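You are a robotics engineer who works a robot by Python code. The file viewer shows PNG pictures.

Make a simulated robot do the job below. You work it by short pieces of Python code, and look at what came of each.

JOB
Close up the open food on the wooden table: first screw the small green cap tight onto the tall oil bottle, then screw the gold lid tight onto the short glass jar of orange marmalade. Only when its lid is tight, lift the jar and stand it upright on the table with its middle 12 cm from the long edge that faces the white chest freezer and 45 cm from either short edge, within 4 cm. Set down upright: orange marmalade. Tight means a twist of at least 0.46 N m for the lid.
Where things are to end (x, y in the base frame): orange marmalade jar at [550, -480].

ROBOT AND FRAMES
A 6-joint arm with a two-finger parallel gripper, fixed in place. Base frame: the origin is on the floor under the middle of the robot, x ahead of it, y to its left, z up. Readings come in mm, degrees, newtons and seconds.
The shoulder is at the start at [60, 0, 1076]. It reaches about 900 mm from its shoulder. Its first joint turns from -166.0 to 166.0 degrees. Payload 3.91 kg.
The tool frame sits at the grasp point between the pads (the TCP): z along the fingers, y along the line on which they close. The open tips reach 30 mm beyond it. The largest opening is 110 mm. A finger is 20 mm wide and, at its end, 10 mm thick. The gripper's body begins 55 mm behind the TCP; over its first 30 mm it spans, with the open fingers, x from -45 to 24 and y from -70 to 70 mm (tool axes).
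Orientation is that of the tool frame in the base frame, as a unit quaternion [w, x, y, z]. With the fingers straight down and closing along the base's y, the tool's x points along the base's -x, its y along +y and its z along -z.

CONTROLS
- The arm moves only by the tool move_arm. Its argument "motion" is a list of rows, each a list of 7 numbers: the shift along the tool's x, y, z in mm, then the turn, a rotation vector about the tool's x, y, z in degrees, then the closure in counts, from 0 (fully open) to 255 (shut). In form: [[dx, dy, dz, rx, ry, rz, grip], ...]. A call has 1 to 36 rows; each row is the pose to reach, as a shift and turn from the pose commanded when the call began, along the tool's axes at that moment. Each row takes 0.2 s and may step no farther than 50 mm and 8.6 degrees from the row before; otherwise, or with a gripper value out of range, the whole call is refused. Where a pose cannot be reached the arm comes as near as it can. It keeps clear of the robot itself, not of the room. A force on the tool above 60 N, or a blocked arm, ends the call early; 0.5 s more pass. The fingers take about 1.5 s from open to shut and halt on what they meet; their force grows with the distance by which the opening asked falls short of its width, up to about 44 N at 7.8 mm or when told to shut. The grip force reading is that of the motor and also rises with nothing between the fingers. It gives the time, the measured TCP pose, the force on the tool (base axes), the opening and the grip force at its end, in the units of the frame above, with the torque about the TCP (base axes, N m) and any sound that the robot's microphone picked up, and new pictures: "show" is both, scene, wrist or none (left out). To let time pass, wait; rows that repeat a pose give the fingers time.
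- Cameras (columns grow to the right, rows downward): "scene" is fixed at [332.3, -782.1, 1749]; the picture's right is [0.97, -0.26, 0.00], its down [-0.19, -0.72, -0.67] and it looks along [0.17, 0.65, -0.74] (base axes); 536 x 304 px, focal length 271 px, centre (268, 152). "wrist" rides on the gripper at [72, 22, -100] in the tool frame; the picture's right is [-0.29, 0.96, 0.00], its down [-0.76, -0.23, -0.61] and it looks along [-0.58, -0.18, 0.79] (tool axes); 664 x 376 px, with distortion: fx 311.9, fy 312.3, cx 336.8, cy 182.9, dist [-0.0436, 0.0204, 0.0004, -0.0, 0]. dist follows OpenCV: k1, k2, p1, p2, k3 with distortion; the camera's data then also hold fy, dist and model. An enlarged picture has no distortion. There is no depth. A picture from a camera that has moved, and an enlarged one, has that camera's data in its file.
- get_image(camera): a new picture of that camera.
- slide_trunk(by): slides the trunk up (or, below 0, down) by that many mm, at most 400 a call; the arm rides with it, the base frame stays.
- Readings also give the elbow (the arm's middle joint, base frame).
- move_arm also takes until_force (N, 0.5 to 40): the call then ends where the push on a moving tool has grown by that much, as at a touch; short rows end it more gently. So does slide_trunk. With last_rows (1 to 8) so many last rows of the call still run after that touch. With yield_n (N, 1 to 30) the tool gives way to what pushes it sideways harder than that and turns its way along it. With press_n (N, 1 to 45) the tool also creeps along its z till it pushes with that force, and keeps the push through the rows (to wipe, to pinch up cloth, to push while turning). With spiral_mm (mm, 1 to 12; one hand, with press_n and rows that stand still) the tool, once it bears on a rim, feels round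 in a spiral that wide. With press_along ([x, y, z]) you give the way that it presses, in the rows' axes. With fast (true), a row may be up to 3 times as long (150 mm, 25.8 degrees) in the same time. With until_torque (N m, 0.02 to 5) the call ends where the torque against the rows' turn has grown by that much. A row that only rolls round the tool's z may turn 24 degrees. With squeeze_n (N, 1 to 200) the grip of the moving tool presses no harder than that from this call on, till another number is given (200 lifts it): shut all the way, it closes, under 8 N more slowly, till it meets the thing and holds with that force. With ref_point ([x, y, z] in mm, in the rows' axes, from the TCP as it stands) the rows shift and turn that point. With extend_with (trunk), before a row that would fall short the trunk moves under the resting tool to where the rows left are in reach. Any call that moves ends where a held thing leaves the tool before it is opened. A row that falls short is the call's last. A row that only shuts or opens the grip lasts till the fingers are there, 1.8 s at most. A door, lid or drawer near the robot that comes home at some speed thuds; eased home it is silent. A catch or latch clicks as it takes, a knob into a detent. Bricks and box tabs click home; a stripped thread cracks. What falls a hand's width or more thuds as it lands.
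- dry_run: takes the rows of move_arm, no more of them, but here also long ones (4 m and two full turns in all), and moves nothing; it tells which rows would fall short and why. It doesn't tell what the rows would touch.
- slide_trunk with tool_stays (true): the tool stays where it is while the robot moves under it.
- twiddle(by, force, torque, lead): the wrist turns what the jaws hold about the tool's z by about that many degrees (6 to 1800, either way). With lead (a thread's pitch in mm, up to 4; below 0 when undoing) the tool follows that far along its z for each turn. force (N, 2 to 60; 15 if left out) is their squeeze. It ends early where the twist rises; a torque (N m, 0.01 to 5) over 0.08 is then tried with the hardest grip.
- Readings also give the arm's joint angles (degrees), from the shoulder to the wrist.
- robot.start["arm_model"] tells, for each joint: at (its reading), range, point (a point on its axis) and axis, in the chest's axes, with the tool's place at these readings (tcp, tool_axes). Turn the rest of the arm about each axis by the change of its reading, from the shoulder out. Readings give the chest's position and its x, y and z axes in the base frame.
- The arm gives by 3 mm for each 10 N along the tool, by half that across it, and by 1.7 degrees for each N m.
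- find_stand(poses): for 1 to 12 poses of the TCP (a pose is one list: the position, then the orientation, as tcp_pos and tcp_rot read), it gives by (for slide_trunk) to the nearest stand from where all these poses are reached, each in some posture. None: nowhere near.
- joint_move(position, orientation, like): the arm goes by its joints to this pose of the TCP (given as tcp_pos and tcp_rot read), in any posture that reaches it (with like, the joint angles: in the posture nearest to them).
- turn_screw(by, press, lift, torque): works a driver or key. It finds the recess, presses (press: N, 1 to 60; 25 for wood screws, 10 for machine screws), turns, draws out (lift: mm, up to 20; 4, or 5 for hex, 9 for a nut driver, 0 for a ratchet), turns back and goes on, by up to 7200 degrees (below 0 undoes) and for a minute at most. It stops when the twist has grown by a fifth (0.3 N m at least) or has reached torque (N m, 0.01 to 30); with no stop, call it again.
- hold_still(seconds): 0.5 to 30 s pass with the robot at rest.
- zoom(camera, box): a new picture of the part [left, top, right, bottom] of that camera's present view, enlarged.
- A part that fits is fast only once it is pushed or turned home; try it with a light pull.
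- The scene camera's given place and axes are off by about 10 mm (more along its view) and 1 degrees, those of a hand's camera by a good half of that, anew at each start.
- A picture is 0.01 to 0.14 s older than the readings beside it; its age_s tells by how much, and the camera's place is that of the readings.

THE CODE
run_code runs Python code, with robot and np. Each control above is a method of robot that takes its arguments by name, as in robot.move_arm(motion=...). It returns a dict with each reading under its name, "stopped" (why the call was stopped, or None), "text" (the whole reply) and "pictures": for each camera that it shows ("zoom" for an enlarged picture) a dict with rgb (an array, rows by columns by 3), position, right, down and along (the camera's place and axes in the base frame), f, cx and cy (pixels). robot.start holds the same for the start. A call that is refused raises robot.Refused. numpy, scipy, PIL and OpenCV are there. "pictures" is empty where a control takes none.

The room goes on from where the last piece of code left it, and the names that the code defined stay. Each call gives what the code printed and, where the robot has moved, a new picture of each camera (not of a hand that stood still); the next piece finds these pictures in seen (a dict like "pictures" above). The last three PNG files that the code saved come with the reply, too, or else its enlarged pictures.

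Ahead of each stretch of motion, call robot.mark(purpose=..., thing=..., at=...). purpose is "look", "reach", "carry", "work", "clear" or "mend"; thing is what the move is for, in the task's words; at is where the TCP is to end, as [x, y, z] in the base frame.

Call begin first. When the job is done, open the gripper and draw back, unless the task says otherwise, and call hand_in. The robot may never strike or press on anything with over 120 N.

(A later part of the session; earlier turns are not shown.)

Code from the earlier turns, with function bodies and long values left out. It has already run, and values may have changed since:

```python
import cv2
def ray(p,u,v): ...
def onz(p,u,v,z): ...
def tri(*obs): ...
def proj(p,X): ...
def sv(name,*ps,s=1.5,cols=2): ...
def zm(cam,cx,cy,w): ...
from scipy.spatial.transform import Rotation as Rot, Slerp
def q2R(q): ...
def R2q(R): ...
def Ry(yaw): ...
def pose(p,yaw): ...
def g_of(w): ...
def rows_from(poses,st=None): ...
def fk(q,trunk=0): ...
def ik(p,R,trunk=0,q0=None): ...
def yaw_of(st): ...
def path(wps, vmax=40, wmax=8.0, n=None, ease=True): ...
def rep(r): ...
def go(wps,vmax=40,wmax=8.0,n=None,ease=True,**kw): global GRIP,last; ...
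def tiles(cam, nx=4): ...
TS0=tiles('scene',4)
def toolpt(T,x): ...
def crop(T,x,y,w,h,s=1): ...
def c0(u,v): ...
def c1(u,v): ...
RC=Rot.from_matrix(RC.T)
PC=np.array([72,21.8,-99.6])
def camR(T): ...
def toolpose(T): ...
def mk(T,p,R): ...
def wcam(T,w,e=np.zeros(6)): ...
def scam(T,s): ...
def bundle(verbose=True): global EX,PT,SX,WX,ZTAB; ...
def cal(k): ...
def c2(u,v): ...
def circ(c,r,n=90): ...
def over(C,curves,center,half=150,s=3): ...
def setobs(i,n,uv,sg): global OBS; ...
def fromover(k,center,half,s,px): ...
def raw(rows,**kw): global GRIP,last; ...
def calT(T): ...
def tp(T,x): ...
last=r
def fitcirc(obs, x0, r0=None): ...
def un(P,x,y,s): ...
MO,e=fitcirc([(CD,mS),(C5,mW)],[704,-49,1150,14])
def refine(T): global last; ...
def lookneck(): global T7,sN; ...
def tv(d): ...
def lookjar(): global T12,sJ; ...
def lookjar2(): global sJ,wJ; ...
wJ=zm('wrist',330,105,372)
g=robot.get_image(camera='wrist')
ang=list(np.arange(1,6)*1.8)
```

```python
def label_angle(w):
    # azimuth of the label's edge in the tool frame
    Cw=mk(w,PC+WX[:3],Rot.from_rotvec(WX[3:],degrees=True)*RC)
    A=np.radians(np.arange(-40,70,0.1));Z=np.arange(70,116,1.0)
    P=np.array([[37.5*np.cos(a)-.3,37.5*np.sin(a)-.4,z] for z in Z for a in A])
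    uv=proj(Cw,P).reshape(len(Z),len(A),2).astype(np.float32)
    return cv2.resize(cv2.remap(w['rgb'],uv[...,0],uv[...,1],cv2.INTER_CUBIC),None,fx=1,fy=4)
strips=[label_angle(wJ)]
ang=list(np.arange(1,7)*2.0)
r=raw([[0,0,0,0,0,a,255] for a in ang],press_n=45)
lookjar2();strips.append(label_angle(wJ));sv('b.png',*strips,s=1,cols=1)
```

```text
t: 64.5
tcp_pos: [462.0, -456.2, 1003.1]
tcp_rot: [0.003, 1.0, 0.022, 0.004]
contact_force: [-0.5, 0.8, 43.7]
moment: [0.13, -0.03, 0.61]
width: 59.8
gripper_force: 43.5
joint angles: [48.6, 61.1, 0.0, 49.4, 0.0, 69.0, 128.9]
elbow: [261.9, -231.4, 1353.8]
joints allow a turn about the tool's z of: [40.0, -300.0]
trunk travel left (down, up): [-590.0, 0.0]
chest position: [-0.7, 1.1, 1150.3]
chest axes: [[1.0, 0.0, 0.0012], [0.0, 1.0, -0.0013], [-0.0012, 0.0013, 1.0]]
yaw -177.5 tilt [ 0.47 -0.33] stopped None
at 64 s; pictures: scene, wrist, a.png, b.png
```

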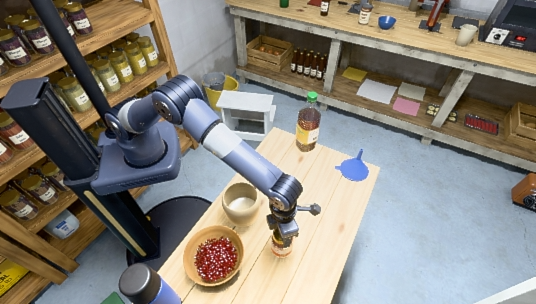

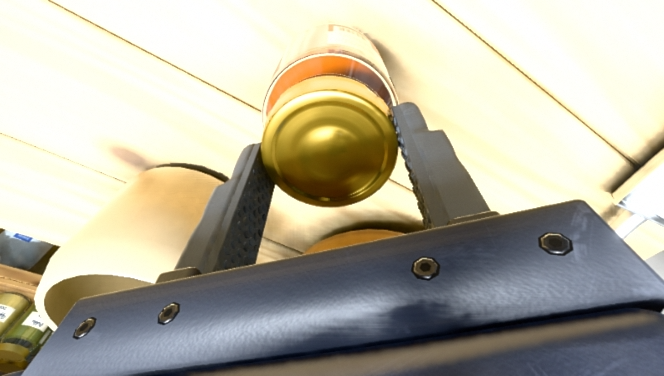

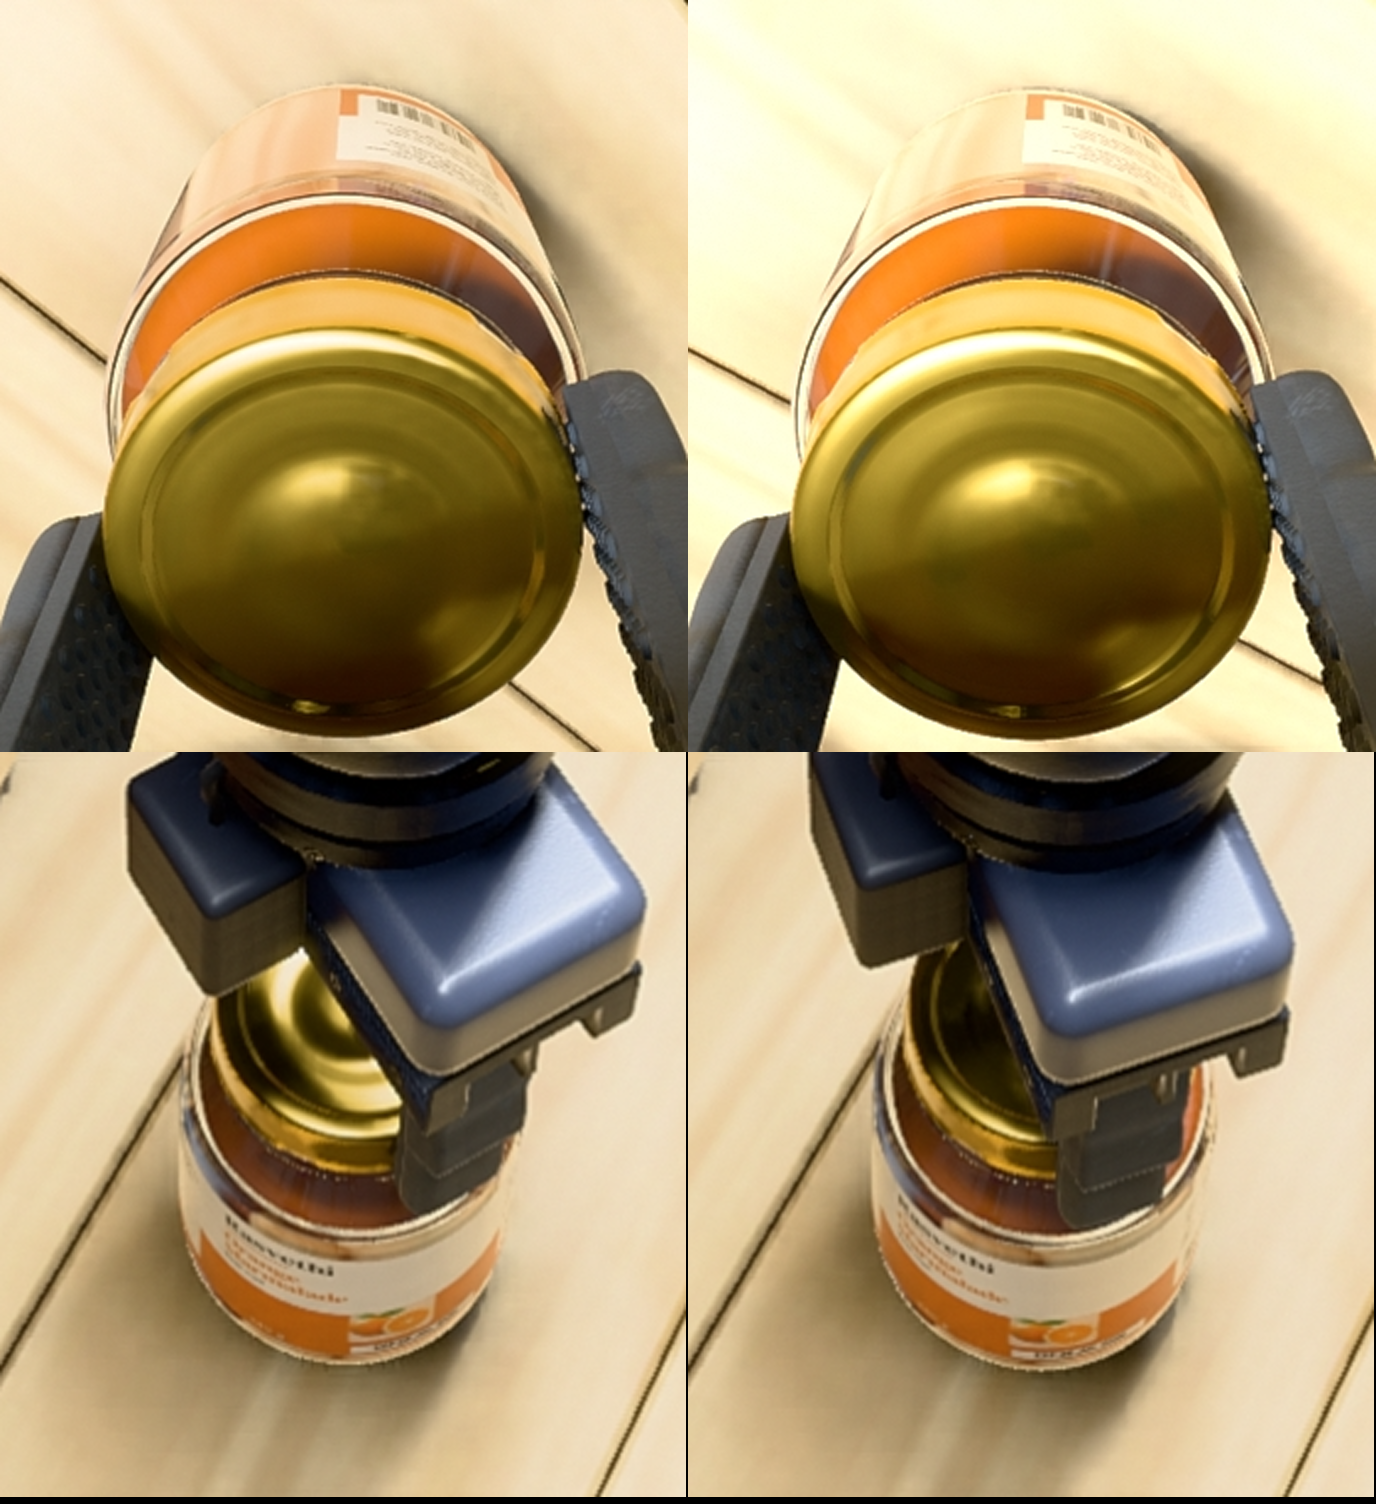

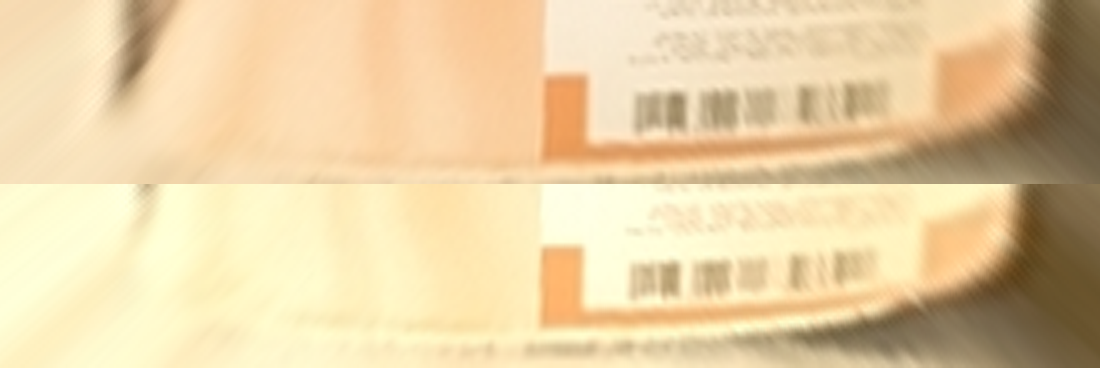

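```python
robot.mark(purpose='carry',thing='orange marmalade jar',at=[550,-480,1003])
last=dict(last);last['tcp_pos']=[462.5,-456.5,1003-20];last['tcp_rot']=R2q(Ry(-178.3))
r=go([([462.5,-456.5,1022],-178.3,255),([482,-462,1045],-178.3,255),([530,-474.6,1045],-178.3,255),([550,-480,1018],-178.3,255)],vmax=18)
T13=tiles('wrist',3)
sv('a.png',over(calT(T13),[tp(T13,circ([-.3,-.4,1003-ZTAB-3],35.3))],tp(T13,[0,0,50]),330,1.5),s=1);print(toolpose(T13)[0])
```

```text
12 rows
t: 67.3
tcp_pos: [550.3, -478.4, 1013.2]
tcp_rot: [0.001, 1.0, 0.008, -0.003]
contact_force: [0.2, -0.1, -4.0]
moment: [-0.01, -0.02, -0.01]
width: 59.5
gripper_force: 42.4
joint angles: [44.3, 77.5, 0.0, 14.0, -0.4, 88.6, 134.8]
elbow: [311.1, -245.6, 1254.8]
joints allow a turn about the tool's z of: [30.0, -300.0]
trunk travel left (down, up): [-590.0, 0.0]
chest position: [1.7, -1.0, 1149.8]
chest axes: [[1.0, 0.0, -0.0012], [0.0, 1.0, 0.001], [0.0012, -0.001, 1.0]]
yaw -179.1 tilt [-0.34 -0.12] stopped None
[ 550.01 -478.94 1013.15]
at 67 s; pictures: scene, wrist, a.png
```

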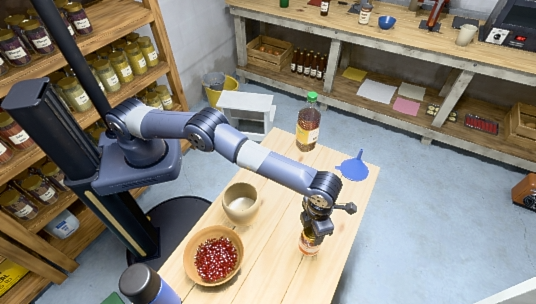

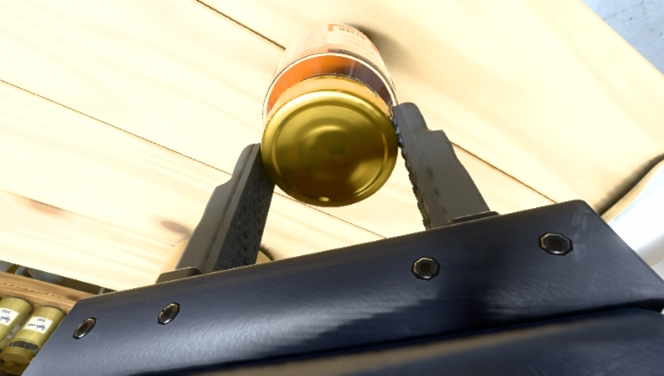

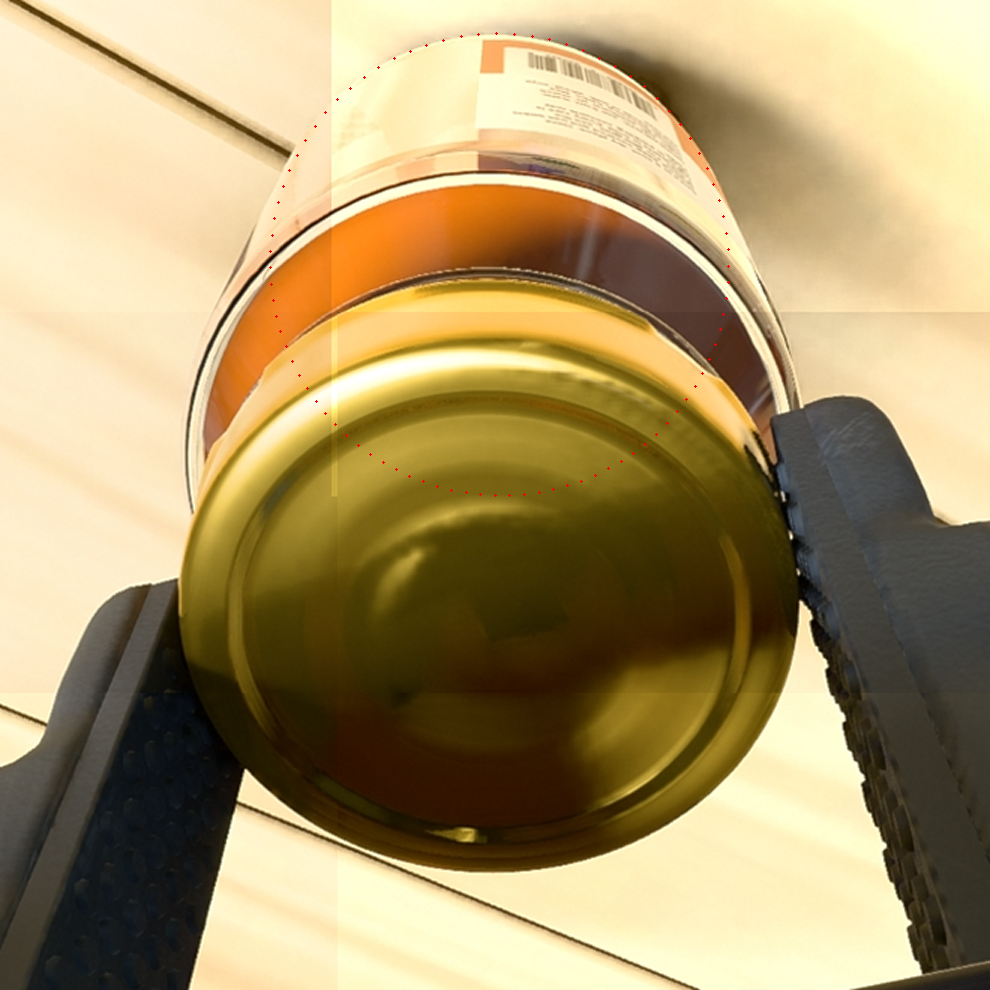

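```python
r=raw([[0,0,z,0,0,0,255] for z in (3,6,8.5,10.5,12,13.5)],until_force=5)
```

```text
t: 69.1
tcp_pos: [548.6, -480.3, 1003.0]
tcp_rot: [0.001, 1.0, 0.008, -0.003]
contact_force: [-0.2, -0.1, -4.3]
moment: [0.04, -0.01, 0.01]
width: 59.5
gripper_force: 42.6
joint angles: [44.3, 78.2, 0.0, 14.4, -0.4, 87.6, 134.8]
elbow: [312.8, -243.7, 1254.6]
joints allow a turn about the tool's z of: [30.0, -300.0]
trunk travel left (down, up): [-590.0, 0.0]
chest position: [1.7, -1.0, 1149.7]
chest axes: [[1.0, 0.0, -0.0012], [0.0, 1.0, 0.001], [0.0012, -0.001, 1.0]]
stopped in row 6: the force on the tool changed by as much as was asked; the commanded pose now lies on the row's line, as far along as the tool got
yaw -179.1 tilt [-0.34 -0.12] stopped stopped in row 6: the force on the tool changed by as much as was asked; the commanded pose now lies on the row's line, as far along as the tool got
at 69 s; pictures: scene, wrist
```

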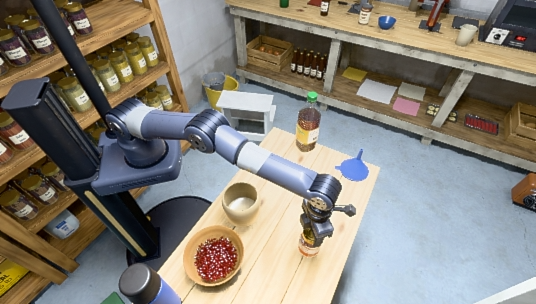

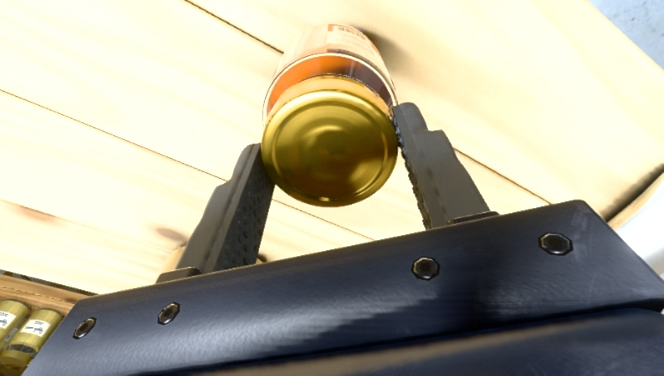

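```python
robot.mark(purpose='clear',thing='orange marmalade jar',at=[490,-380,1150])
r=raw([[0,0,2,0,0,0,255],[0,0,2,0,0,0,g_of(95)]])
r=go([([544,-475,1055],-179,g_of(105)),([490,-380,1150],-179,0)],vmax=35)
TSF=tiles('scene',4)
sv('a.png',crop(TS0,440,340,1150,876),crop(TSF,440,340,1150,876),s=0.85)
sF=zm('scene',310,243,89);sF2=zm('scene',314,103,89)
sv('b.png',over(scam(sF,SX),[circ([550,-480,981],30),circ([550,-480,ZTAB+3],35.3)],[550,-480,935],130,3),over(scam(sF2,SX),[],MO[:3]-[0,0,20],130,3),s=1)
```

```text
t: 70.0
tcp_pos: [549.1, -480.9, 1000.6]
tcp_rot: [0.001, 1.0, 0.008, -0.003]
contact_force: [0.5, -0.2, 0.2]
moment: [0.02, -0.02, -0.02]
width: 94.5
gripper_force: 0.1
joint angles: [44.3, 78.7, 0.0, 13.7, -0.4, 87.8, 134.7]
elbow: [311.2, -244.9, 1250.9]
joints allow a turn about the tool's z of: [30.0, -300.0]
trunk travel left (down, up): [-590.0, 0.0]
chest position: [1.4, -0.8, 1149.8]
chest axes: [[1.0, 0.0, -0.001], [0.0, 1.0, 0.0008], [0.001, -0.0008, 1.0]]
yaw -179.1 tilt [-0.34 -0.12] stopped None
9 rows
t: 72.3
tcp_pos: [490.5, -379.7, 1150.1]
tcp_rot: [0.0, 1.0, 0.01, -0.001]
contact_force: [0.5, 0.0, -0.5]
moment: [0.0, -0.01, 0.0]
width: 108.2
gripper_force: 0.0
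joint angles: [41.5, 46.2, 0.0, 50.2, 0.0, 83.6, 137.6]
elbow: [241.9, -158.4, 1423.3]
joints allow a turn about the tool's z of: [30.0, -310.0]
trunk travel left (down, up): [-590.0, 0.0]
chest position: [1.4, 0.0, 1149.9]
chest axes: [[1.0, 0.0, -0.0008], [0.0, 1.0, 0.0005], [0.0008, -0.0005, 1.0]]
yaw -178.9 tilt [-0.11 -0.  ] stopped None
at 72 s; pictures: scene, wrist, a.png, b.png
```

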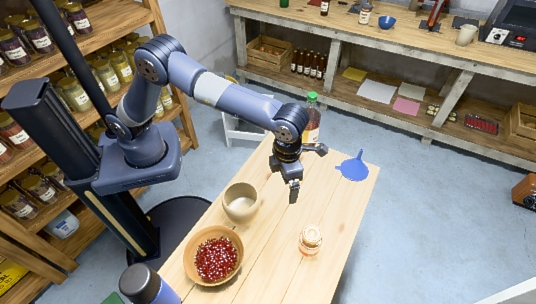

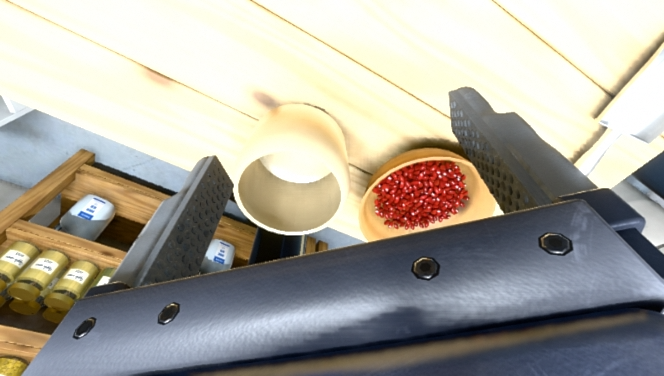

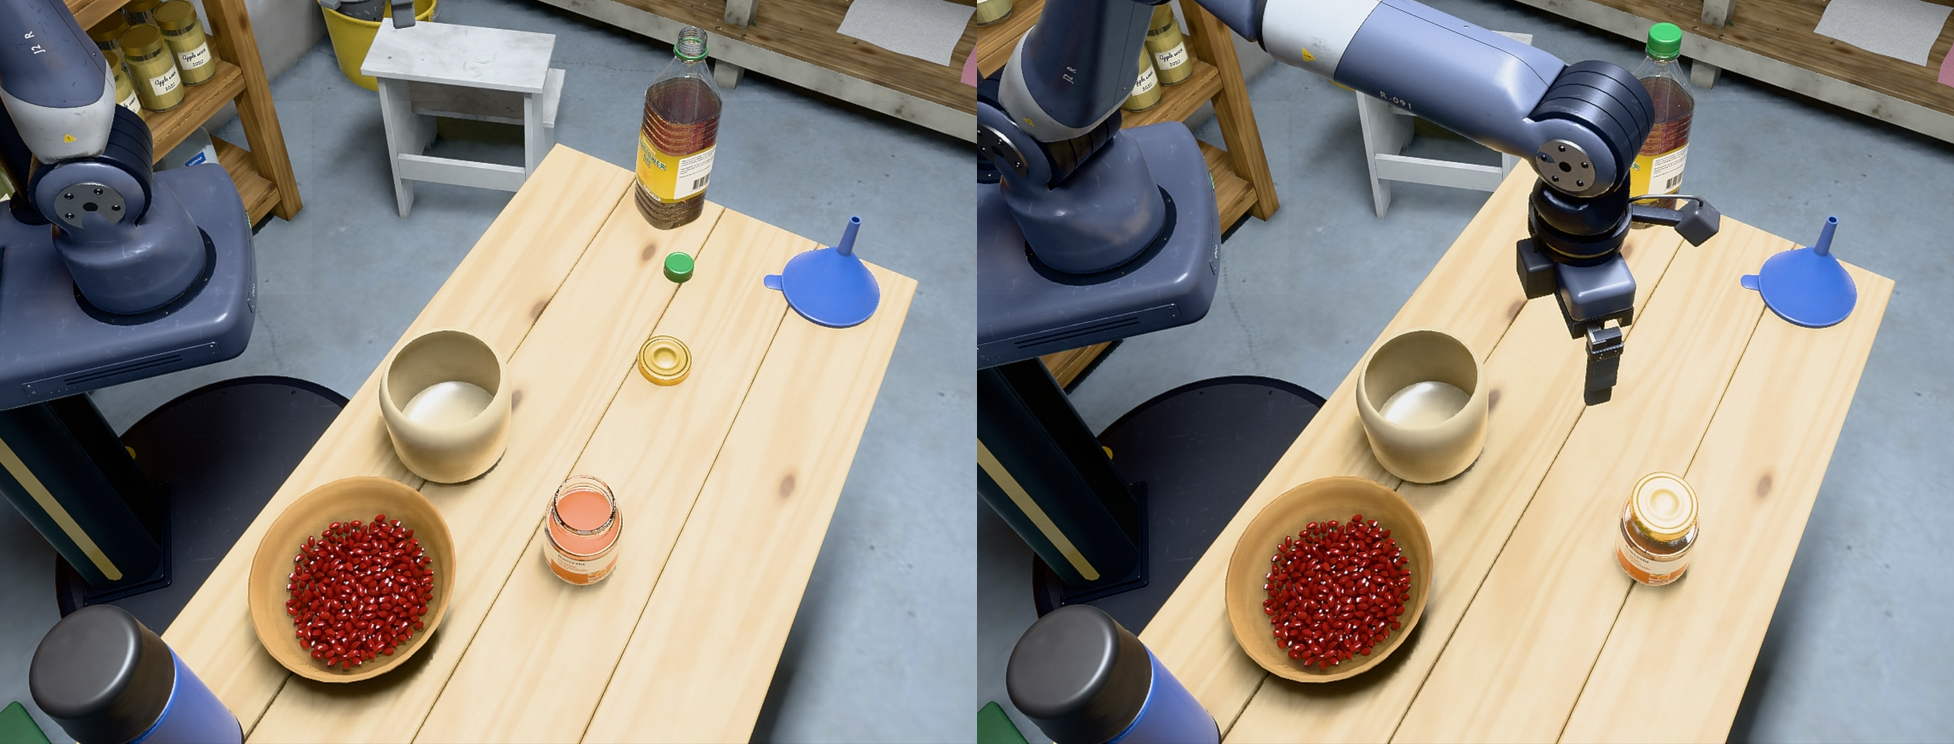

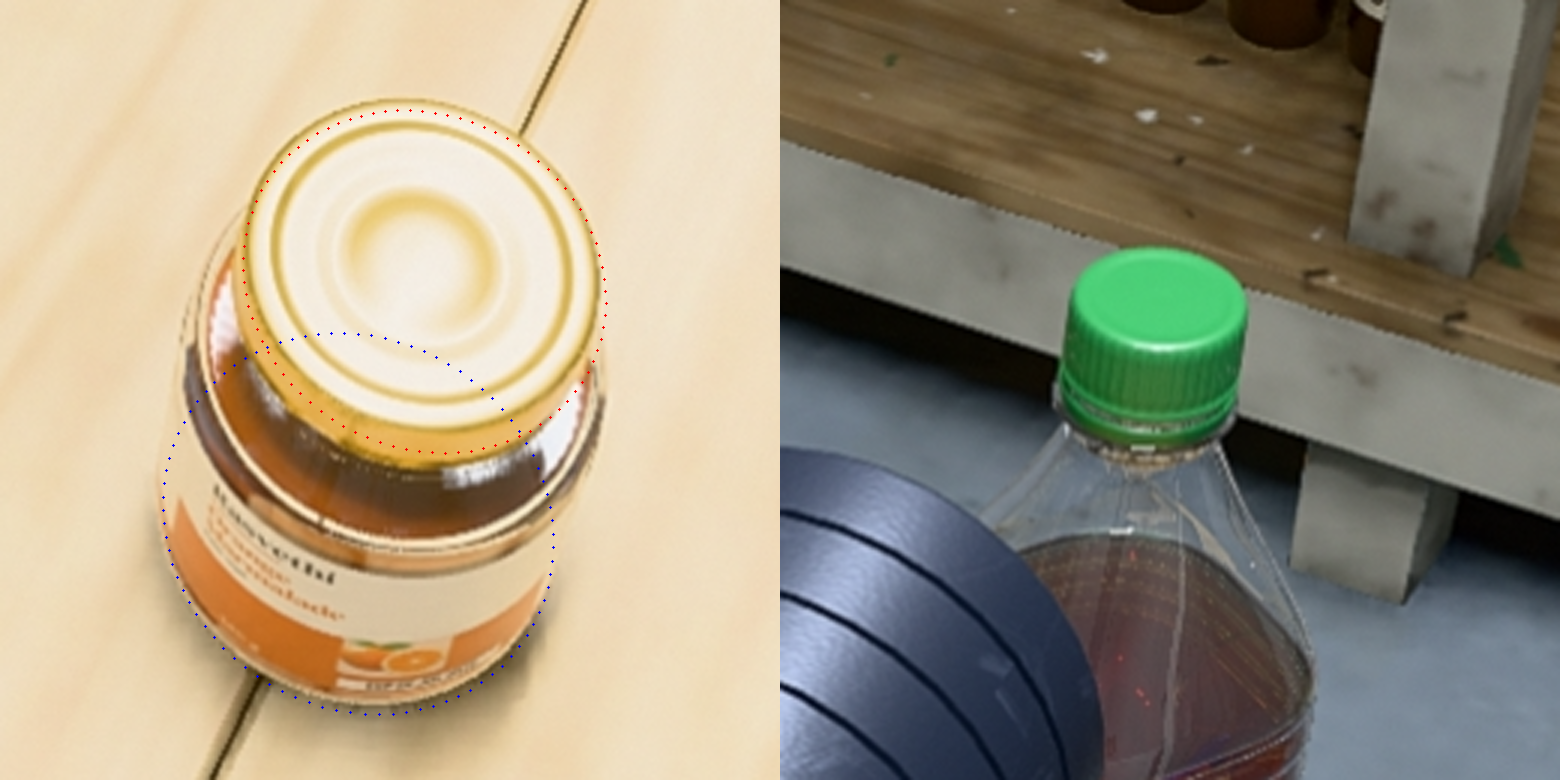

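Request:
hand_in()

```text
Handed in.
```

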